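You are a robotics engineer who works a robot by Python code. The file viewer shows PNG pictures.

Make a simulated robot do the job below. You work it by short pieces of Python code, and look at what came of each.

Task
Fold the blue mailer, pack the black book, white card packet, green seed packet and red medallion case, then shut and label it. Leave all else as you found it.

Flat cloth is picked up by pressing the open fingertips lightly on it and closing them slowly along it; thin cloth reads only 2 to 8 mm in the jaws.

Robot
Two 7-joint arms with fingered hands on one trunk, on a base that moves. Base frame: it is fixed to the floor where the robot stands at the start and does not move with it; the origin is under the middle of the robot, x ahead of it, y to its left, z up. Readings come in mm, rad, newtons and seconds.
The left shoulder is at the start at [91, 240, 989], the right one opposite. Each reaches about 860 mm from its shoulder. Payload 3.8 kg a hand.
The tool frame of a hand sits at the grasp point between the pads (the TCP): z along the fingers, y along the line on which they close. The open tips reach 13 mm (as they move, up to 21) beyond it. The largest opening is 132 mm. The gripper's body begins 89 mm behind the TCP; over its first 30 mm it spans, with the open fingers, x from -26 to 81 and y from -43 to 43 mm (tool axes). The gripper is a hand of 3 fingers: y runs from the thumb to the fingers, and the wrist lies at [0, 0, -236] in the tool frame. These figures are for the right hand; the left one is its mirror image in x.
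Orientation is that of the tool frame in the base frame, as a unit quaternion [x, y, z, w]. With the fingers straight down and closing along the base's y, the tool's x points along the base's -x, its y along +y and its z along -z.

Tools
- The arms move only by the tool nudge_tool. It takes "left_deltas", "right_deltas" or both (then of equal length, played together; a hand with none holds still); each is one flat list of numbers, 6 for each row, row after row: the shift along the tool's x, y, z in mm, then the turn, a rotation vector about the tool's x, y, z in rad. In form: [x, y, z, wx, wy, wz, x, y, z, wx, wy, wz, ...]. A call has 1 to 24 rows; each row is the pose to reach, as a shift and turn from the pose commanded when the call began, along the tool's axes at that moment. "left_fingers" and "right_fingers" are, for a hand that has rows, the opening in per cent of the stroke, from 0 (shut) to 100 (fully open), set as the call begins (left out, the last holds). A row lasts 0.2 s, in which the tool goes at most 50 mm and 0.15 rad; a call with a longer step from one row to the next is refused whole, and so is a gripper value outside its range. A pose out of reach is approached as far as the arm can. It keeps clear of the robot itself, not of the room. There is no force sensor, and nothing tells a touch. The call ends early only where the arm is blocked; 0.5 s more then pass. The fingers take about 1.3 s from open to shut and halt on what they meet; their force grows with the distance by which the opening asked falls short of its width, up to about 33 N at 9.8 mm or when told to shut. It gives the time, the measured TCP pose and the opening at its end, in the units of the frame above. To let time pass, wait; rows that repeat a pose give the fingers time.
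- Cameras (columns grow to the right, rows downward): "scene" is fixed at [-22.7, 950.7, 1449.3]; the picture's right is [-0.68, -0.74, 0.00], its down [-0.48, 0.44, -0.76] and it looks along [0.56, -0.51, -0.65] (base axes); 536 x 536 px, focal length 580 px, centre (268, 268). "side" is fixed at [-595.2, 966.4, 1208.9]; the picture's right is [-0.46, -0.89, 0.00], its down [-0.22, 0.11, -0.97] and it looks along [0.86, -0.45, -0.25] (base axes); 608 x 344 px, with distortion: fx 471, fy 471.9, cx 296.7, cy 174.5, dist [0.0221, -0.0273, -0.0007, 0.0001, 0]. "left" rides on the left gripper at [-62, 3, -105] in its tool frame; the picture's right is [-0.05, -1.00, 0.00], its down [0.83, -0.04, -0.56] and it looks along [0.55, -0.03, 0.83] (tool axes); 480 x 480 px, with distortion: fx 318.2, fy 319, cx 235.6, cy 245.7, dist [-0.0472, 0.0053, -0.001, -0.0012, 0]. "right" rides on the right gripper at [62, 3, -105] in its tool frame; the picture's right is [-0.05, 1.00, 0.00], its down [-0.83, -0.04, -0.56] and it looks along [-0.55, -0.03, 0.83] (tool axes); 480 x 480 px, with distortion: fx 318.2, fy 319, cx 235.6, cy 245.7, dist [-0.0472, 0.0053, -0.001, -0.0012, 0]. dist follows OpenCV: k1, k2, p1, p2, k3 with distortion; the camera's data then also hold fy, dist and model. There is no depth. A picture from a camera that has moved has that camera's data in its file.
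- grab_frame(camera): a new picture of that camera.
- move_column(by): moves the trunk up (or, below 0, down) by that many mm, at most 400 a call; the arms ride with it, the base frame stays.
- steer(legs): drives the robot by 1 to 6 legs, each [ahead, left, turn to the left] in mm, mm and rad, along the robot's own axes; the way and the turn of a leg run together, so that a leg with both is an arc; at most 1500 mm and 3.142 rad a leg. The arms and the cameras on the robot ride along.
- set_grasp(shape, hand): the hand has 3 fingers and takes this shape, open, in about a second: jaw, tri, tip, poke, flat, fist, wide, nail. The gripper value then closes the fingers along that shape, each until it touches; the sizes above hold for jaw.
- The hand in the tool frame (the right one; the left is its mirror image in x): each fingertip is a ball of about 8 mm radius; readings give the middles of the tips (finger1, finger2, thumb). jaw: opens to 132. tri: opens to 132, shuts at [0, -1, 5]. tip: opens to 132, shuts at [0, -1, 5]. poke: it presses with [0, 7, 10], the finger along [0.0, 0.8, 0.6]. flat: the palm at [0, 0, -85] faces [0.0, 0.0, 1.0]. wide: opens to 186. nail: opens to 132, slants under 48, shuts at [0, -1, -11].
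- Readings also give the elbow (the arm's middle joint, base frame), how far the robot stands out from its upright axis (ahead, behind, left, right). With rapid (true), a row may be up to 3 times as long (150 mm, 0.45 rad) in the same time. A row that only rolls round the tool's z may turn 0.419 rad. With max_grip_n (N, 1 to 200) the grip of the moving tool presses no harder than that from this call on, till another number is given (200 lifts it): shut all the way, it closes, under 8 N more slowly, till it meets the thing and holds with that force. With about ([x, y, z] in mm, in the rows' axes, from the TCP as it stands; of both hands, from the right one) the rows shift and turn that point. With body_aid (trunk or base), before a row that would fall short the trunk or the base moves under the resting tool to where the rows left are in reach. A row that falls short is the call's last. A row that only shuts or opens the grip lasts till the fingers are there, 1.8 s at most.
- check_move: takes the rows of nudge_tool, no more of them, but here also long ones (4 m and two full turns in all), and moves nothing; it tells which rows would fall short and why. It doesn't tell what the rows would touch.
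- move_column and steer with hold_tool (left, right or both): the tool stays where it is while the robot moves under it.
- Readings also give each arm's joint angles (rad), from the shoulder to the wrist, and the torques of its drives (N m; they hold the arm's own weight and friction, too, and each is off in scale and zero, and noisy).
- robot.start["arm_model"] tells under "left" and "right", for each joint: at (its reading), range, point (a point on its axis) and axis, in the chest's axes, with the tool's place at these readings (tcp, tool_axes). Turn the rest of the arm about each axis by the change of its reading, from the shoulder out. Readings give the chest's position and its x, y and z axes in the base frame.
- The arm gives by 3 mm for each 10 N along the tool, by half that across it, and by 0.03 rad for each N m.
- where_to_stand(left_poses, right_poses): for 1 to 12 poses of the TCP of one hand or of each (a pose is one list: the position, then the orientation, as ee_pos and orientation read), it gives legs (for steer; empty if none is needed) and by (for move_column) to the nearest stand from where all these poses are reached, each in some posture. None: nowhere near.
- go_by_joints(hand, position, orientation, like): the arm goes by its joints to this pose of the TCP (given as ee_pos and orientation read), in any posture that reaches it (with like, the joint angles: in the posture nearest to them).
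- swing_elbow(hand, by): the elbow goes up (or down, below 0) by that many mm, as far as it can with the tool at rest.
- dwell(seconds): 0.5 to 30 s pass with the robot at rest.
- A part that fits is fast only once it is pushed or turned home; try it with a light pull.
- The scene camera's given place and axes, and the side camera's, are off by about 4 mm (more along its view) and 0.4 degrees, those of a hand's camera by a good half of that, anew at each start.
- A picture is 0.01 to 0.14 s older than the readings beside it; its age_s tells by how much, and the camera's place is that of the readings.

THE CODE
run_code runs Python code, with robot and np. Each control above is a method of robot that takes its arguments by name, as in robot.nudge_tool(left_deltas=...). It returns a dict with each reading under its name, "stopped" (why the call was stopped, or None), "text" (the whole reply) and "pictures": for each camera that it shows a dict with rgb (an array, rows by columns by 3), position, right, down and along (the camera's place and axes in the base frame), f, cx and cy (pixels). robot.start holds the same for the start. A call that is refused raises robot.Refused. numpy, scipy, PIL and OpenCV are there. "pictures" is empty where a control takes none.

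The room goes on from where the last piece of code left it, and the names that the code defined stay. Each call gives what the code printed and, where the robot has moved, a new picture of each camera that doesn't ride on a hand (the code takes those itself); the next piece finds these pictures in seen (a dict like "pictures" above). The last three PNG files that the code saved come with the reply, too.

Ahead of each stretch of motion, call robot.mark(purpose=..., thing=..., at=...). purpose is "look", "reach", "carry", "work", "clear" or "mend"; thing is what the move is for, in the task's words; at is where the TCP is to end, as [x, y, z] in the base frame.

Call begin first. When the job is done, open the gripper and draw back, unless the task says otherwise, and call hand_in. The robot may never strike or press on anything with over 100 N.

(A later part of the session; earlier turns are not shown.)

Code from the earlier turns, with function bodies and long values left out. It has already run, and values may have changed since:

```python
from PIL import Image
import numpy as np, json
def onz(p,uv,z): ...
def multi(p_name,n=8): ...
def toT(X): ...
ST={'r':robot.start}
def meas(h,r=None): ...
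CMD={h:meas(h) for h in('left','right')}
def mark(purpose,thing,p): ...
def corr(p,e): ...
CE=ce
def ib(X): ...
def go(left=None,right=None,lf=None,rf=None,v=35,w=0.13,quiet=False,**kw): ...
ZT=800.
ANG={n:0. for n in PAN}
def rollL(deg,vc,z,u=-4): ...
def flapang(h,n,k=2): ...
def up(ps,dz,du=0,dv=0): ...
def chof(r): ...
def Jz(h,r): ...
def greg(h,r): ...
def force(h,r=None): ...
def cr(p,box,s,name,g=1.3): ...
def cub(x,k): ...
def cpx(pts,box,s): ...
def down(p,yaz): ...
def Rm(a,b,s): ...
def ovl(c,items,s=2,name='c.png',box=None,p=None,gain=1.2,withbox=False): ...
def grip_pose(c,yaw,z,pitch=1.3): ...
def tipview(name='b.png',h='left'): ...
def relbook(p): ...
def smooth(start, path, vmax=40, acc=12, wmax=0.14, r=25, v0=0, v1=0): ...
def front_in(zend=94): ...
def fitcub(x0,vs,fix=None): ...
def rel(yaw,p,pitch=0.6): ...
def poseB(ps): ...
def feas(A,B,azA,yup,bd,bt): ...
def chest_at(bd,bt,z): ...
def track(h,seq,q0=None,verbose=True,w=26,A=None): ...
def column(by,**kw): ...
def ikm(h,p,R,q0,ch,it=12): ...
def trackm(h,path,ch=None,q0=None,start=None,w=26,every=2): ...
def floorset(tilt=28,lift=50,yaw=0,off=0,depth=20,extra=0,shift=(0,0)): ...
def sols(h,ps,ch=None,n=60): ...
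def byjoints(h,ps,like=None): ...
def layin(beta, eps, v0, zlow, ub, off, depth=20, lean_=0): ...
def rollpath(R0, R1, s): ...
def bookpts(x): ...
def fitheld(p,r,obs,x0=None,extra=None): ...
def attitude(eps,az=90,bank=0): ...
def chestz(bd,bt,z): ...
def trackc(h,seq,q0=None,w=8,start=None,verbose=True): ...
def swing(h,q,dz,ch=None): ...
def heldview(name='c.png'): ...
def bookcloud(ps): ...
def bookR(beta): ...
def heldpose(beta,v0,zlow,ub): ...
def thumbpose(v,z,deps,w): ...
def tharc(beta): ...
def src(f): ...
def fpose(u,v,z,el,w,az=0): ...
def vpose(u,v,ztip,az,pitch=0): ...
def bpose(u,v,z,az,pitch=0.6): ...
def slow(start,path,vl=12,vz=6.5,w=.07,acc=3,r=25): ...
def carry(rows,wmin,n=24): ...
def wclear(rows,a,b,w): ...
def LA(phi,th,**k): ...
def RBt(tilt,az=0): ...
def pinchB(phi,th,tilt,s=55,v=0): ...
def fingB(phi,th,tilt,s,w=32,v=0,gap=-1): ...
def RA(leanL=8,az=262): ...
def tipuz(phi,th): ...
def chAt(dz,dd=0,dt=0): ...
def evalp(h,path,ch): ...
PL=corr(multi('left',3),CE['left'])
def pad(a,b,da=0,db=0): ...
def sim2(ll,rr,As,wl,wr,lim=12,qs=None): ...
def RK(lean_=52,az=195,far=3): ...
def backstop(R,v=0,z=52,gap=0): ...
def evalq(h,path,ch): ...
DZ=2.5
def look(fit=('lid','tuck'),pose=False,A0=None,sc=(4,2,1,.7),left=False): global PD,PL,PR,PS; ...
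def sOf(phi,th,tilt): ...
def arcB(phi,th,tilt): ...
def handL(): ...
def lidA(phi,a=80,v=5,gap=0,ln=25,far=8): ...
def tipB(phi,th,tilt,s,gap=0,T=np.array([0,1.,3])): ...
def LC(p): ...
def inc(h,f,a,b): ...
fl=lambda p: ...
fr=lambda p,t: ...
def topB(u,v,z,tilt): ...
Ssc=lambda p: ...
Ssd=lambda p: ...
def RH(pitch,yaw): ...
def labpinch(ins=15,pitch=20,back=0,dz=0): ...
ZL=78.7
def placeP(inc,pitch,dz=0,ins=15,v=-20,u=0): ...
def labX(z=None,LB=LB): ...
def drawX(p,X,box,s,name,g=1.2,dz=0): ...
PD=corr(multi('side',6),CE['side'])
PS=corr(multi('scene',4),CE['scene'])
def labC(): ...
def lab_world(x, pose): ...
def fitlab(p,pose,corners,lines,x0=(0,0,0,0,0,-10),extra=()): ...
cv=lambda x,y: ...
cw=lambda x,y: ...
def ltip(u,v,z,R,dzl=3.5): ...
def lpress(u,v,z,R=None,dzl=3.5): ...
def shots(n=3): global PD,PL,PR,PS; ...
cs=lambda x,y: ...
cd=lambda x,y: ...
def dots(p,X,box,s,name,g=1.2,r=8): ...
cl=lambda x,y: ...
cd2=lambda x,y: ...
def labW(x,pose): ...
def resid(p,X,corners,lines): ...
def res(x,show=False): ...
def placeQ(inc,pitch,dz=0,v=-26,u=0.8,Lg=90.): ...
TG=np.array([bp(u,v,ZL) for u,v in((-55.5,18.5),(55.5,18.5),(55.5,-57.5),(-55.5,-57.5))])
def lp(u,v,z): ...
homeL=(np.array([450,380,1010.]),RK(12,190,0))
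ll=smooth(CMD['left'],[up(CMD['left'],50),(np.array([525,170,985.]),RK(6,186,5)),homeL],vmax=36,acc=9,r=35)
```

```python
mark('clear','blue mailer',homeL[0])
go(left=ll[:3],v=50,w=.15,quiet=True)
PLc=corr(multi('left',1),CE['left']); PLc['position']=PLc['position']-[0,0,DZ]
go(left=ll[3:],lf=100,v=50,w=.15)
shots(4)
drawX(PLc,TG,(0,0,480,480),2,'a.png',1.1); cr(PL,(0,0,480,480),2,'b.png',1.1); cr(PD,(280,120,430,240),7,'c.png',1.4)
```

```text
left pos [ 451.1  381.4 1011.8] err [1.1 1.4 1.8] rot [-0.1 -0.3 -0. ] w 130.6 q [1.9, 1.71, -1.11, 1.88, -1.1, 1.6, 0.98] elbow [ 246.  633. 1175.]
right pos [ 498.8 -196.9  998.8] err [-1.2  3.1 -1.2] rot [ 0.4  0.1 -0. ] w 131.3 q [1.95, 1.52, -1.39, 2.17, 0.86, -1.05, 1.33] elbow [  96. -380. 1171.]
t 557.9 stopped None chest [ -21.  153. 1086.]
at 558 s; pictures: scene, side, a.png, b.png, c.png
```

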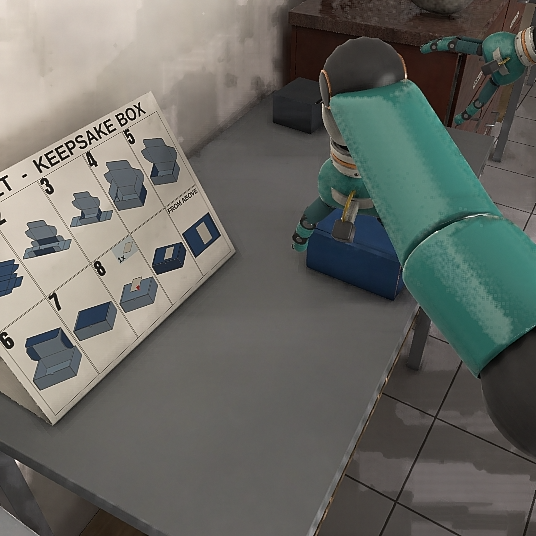

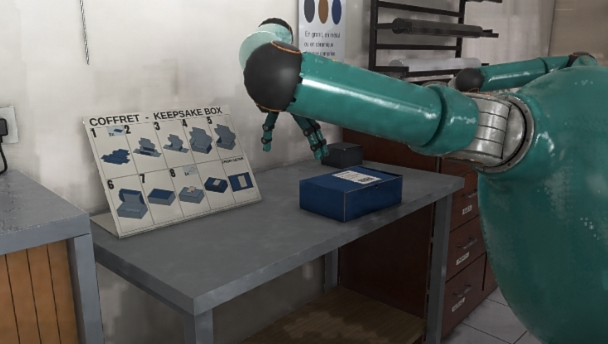

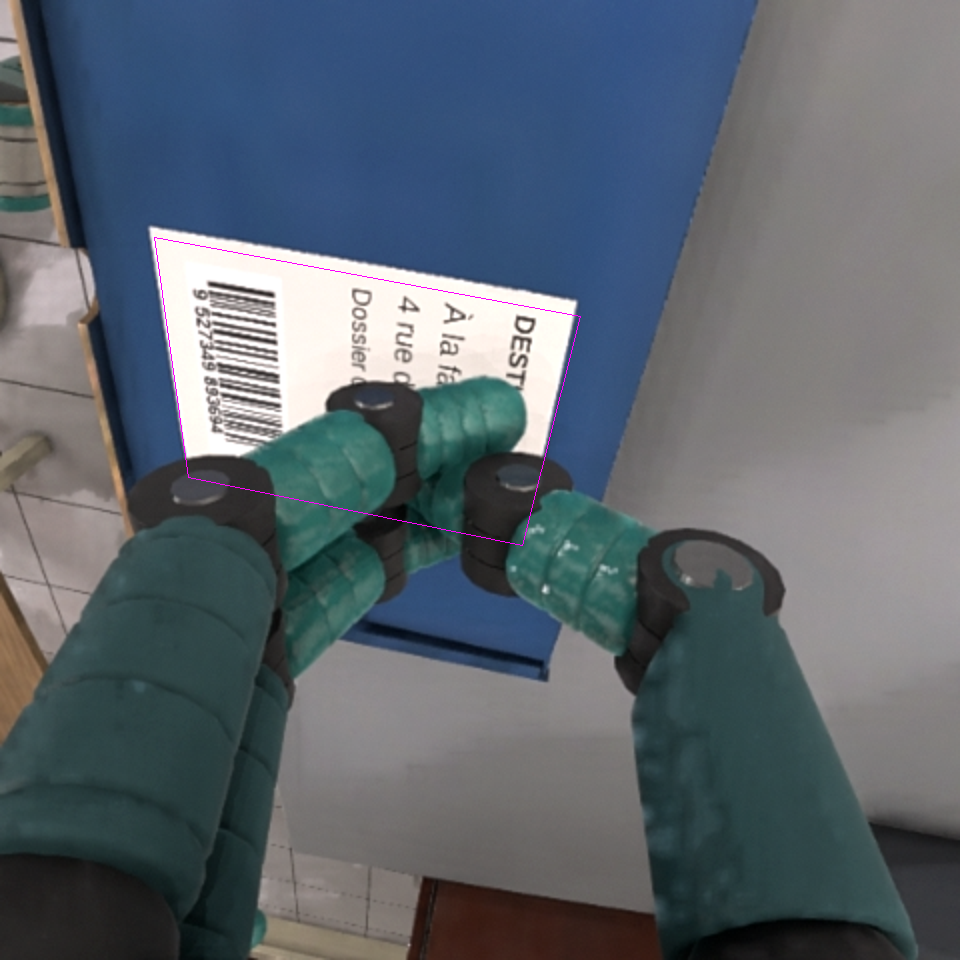

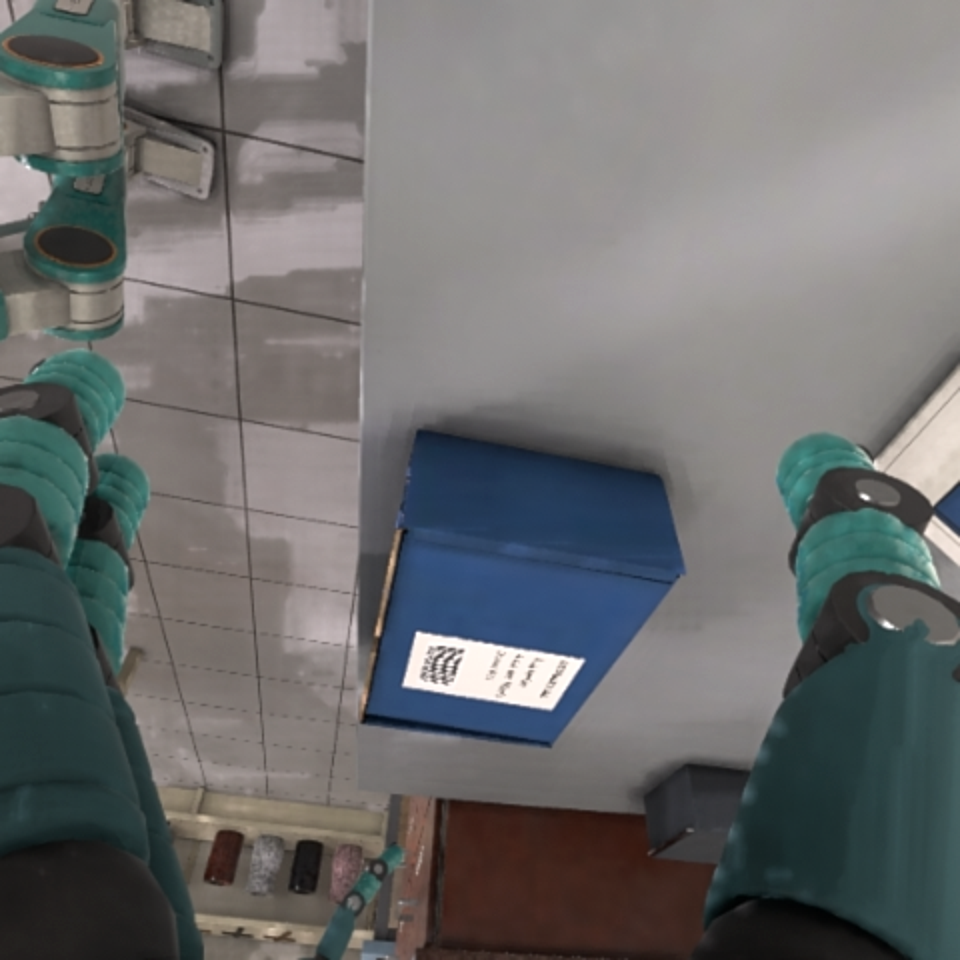

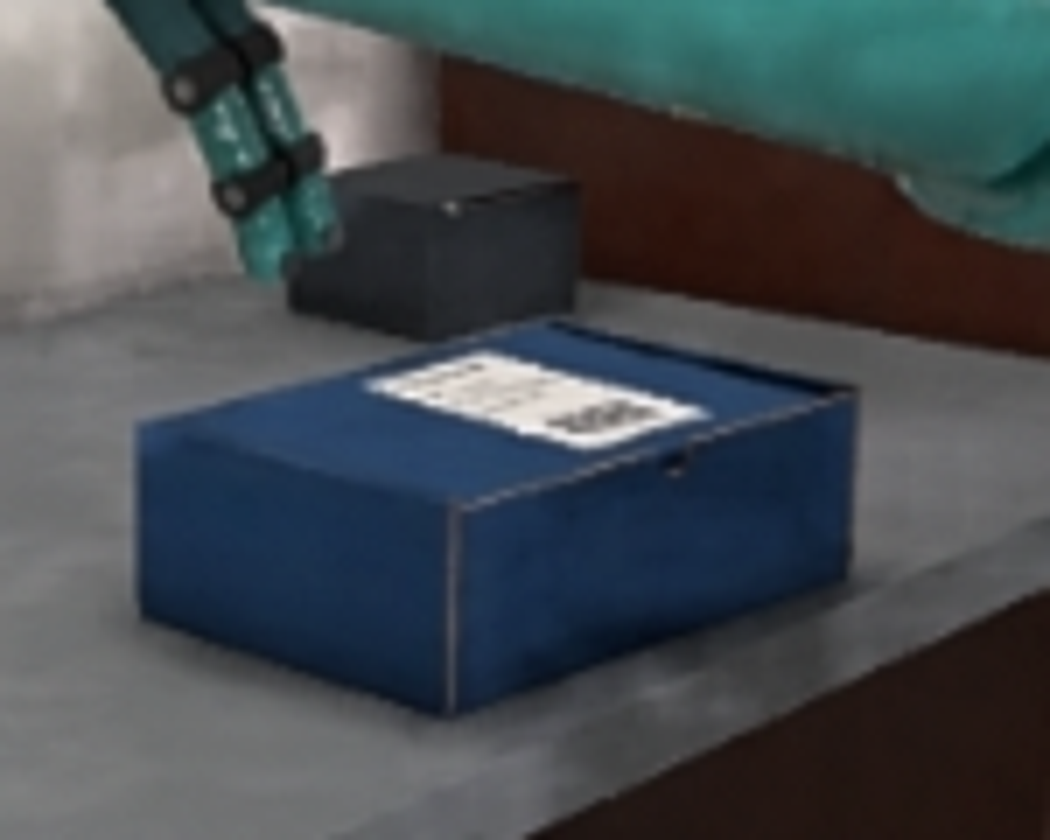

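```python
f=lambda pts,z:ib(np.array([toT(x) for x in onz(PL,np.array(pts)/2-.5,z)]))[:,:2].round(1)
lab=f([[415,631],[586,659],[555,711],[401,687]],ZT+ZL); box=f([[398,527],[685,573],[551,747],[361,722]],ZT+80)
print(lab,lab.mean(0)); print(box,box.mean(0)); print('label centre rel. box',(lab.mean(0)-box.mean(0)).round(1),'yaw',np.degrees(np.arctan2(*((lab[1]+lab[2]-lab[0]-lab[3])[::-1]))-np.arctan2(*((box[1]+box[2]-box[0]-box[3])[::-1]))).round(1))
s0=robot.start['pictures']
im=Image.new('RGB',(1216,688*2)); im.paste(Image.fromarray(s0['side']['rgb']).resize((1216,688),Image.BICUBIC),(0,0)); im.paste(Image.fromarray(PD['rgb']).resize((1216,688),Image.BICUBIC),(0,688)); im.save('a.png')
im=Image.new('RGB',(1608,804)); im.paste(Image.fromarray(s0['scene']['rgb']).resize((804,804),Image.BICUBIC),(0,0)); im.paste(Image.fromarray(PS['rgb']).resize((804,804),Image.BICUBIC),(804,0)); im.save('b.png')
```

```text
[[-62.3  27.1]
 [ 53.4  24. ]
 [ 57.1 -54.5]
 [-60.8 -49.9]] [ -3.15  -13.325]
[[ -86.2  125.4]
 [  73.6  128. ]
 [  73.3 -115.6]
 [ -83.8 -114.7]] [-5.775  5.775]
label centre rel. box [  2.6 -19.1] yaw -2.2
at 558 s; pictures: a.png, b.png
```

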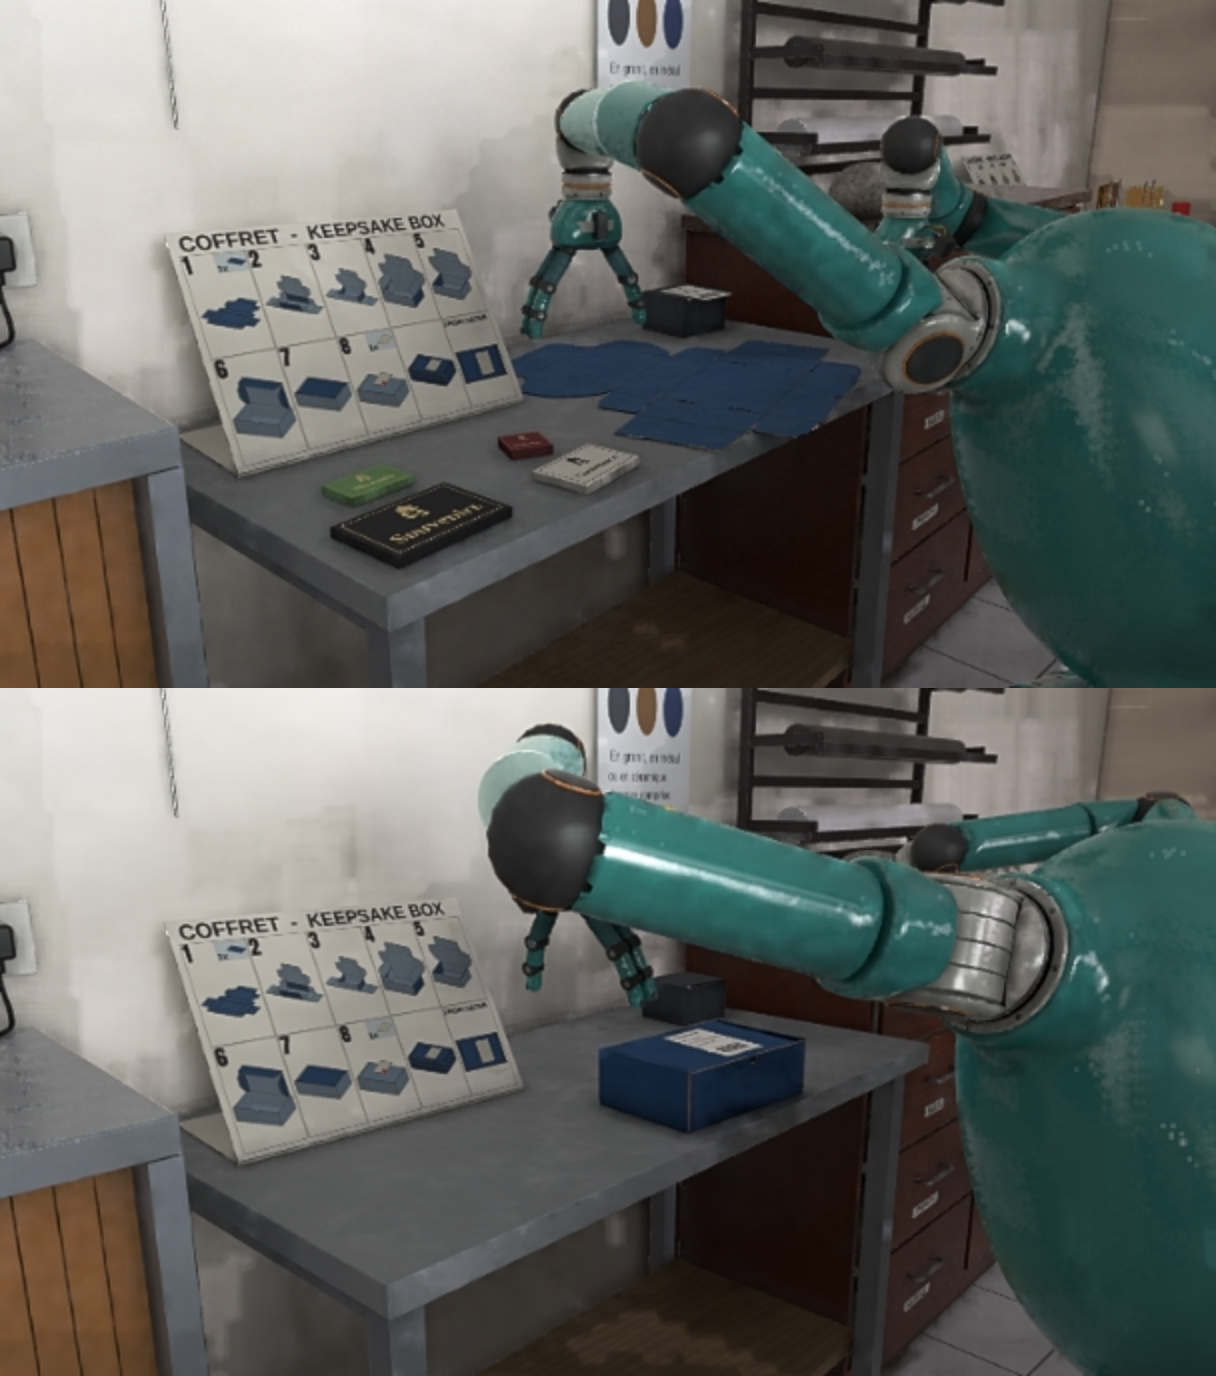

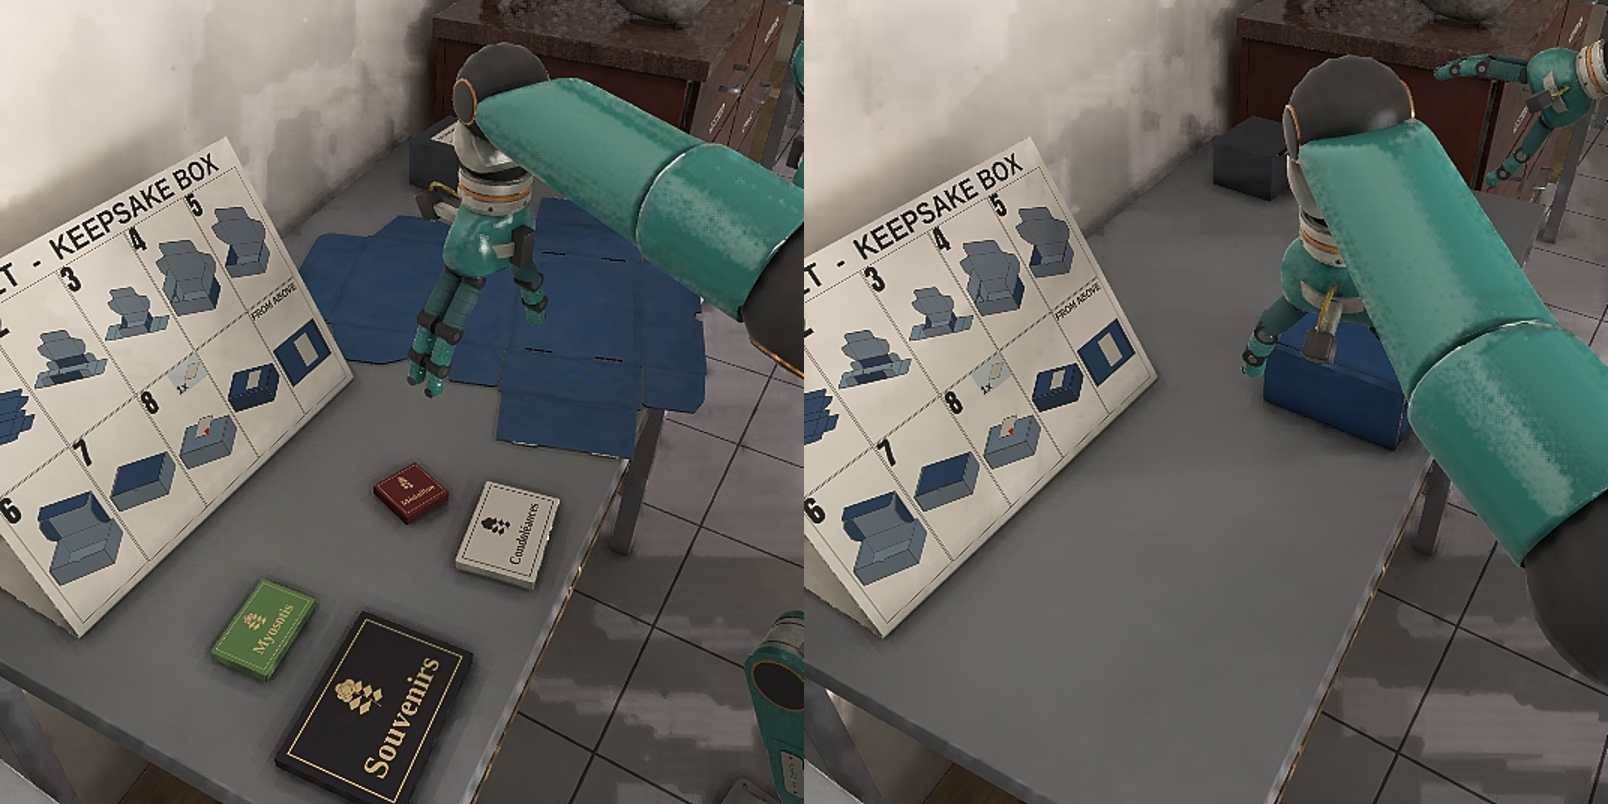

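Request:
hand_in()

```text
Handed in.
```

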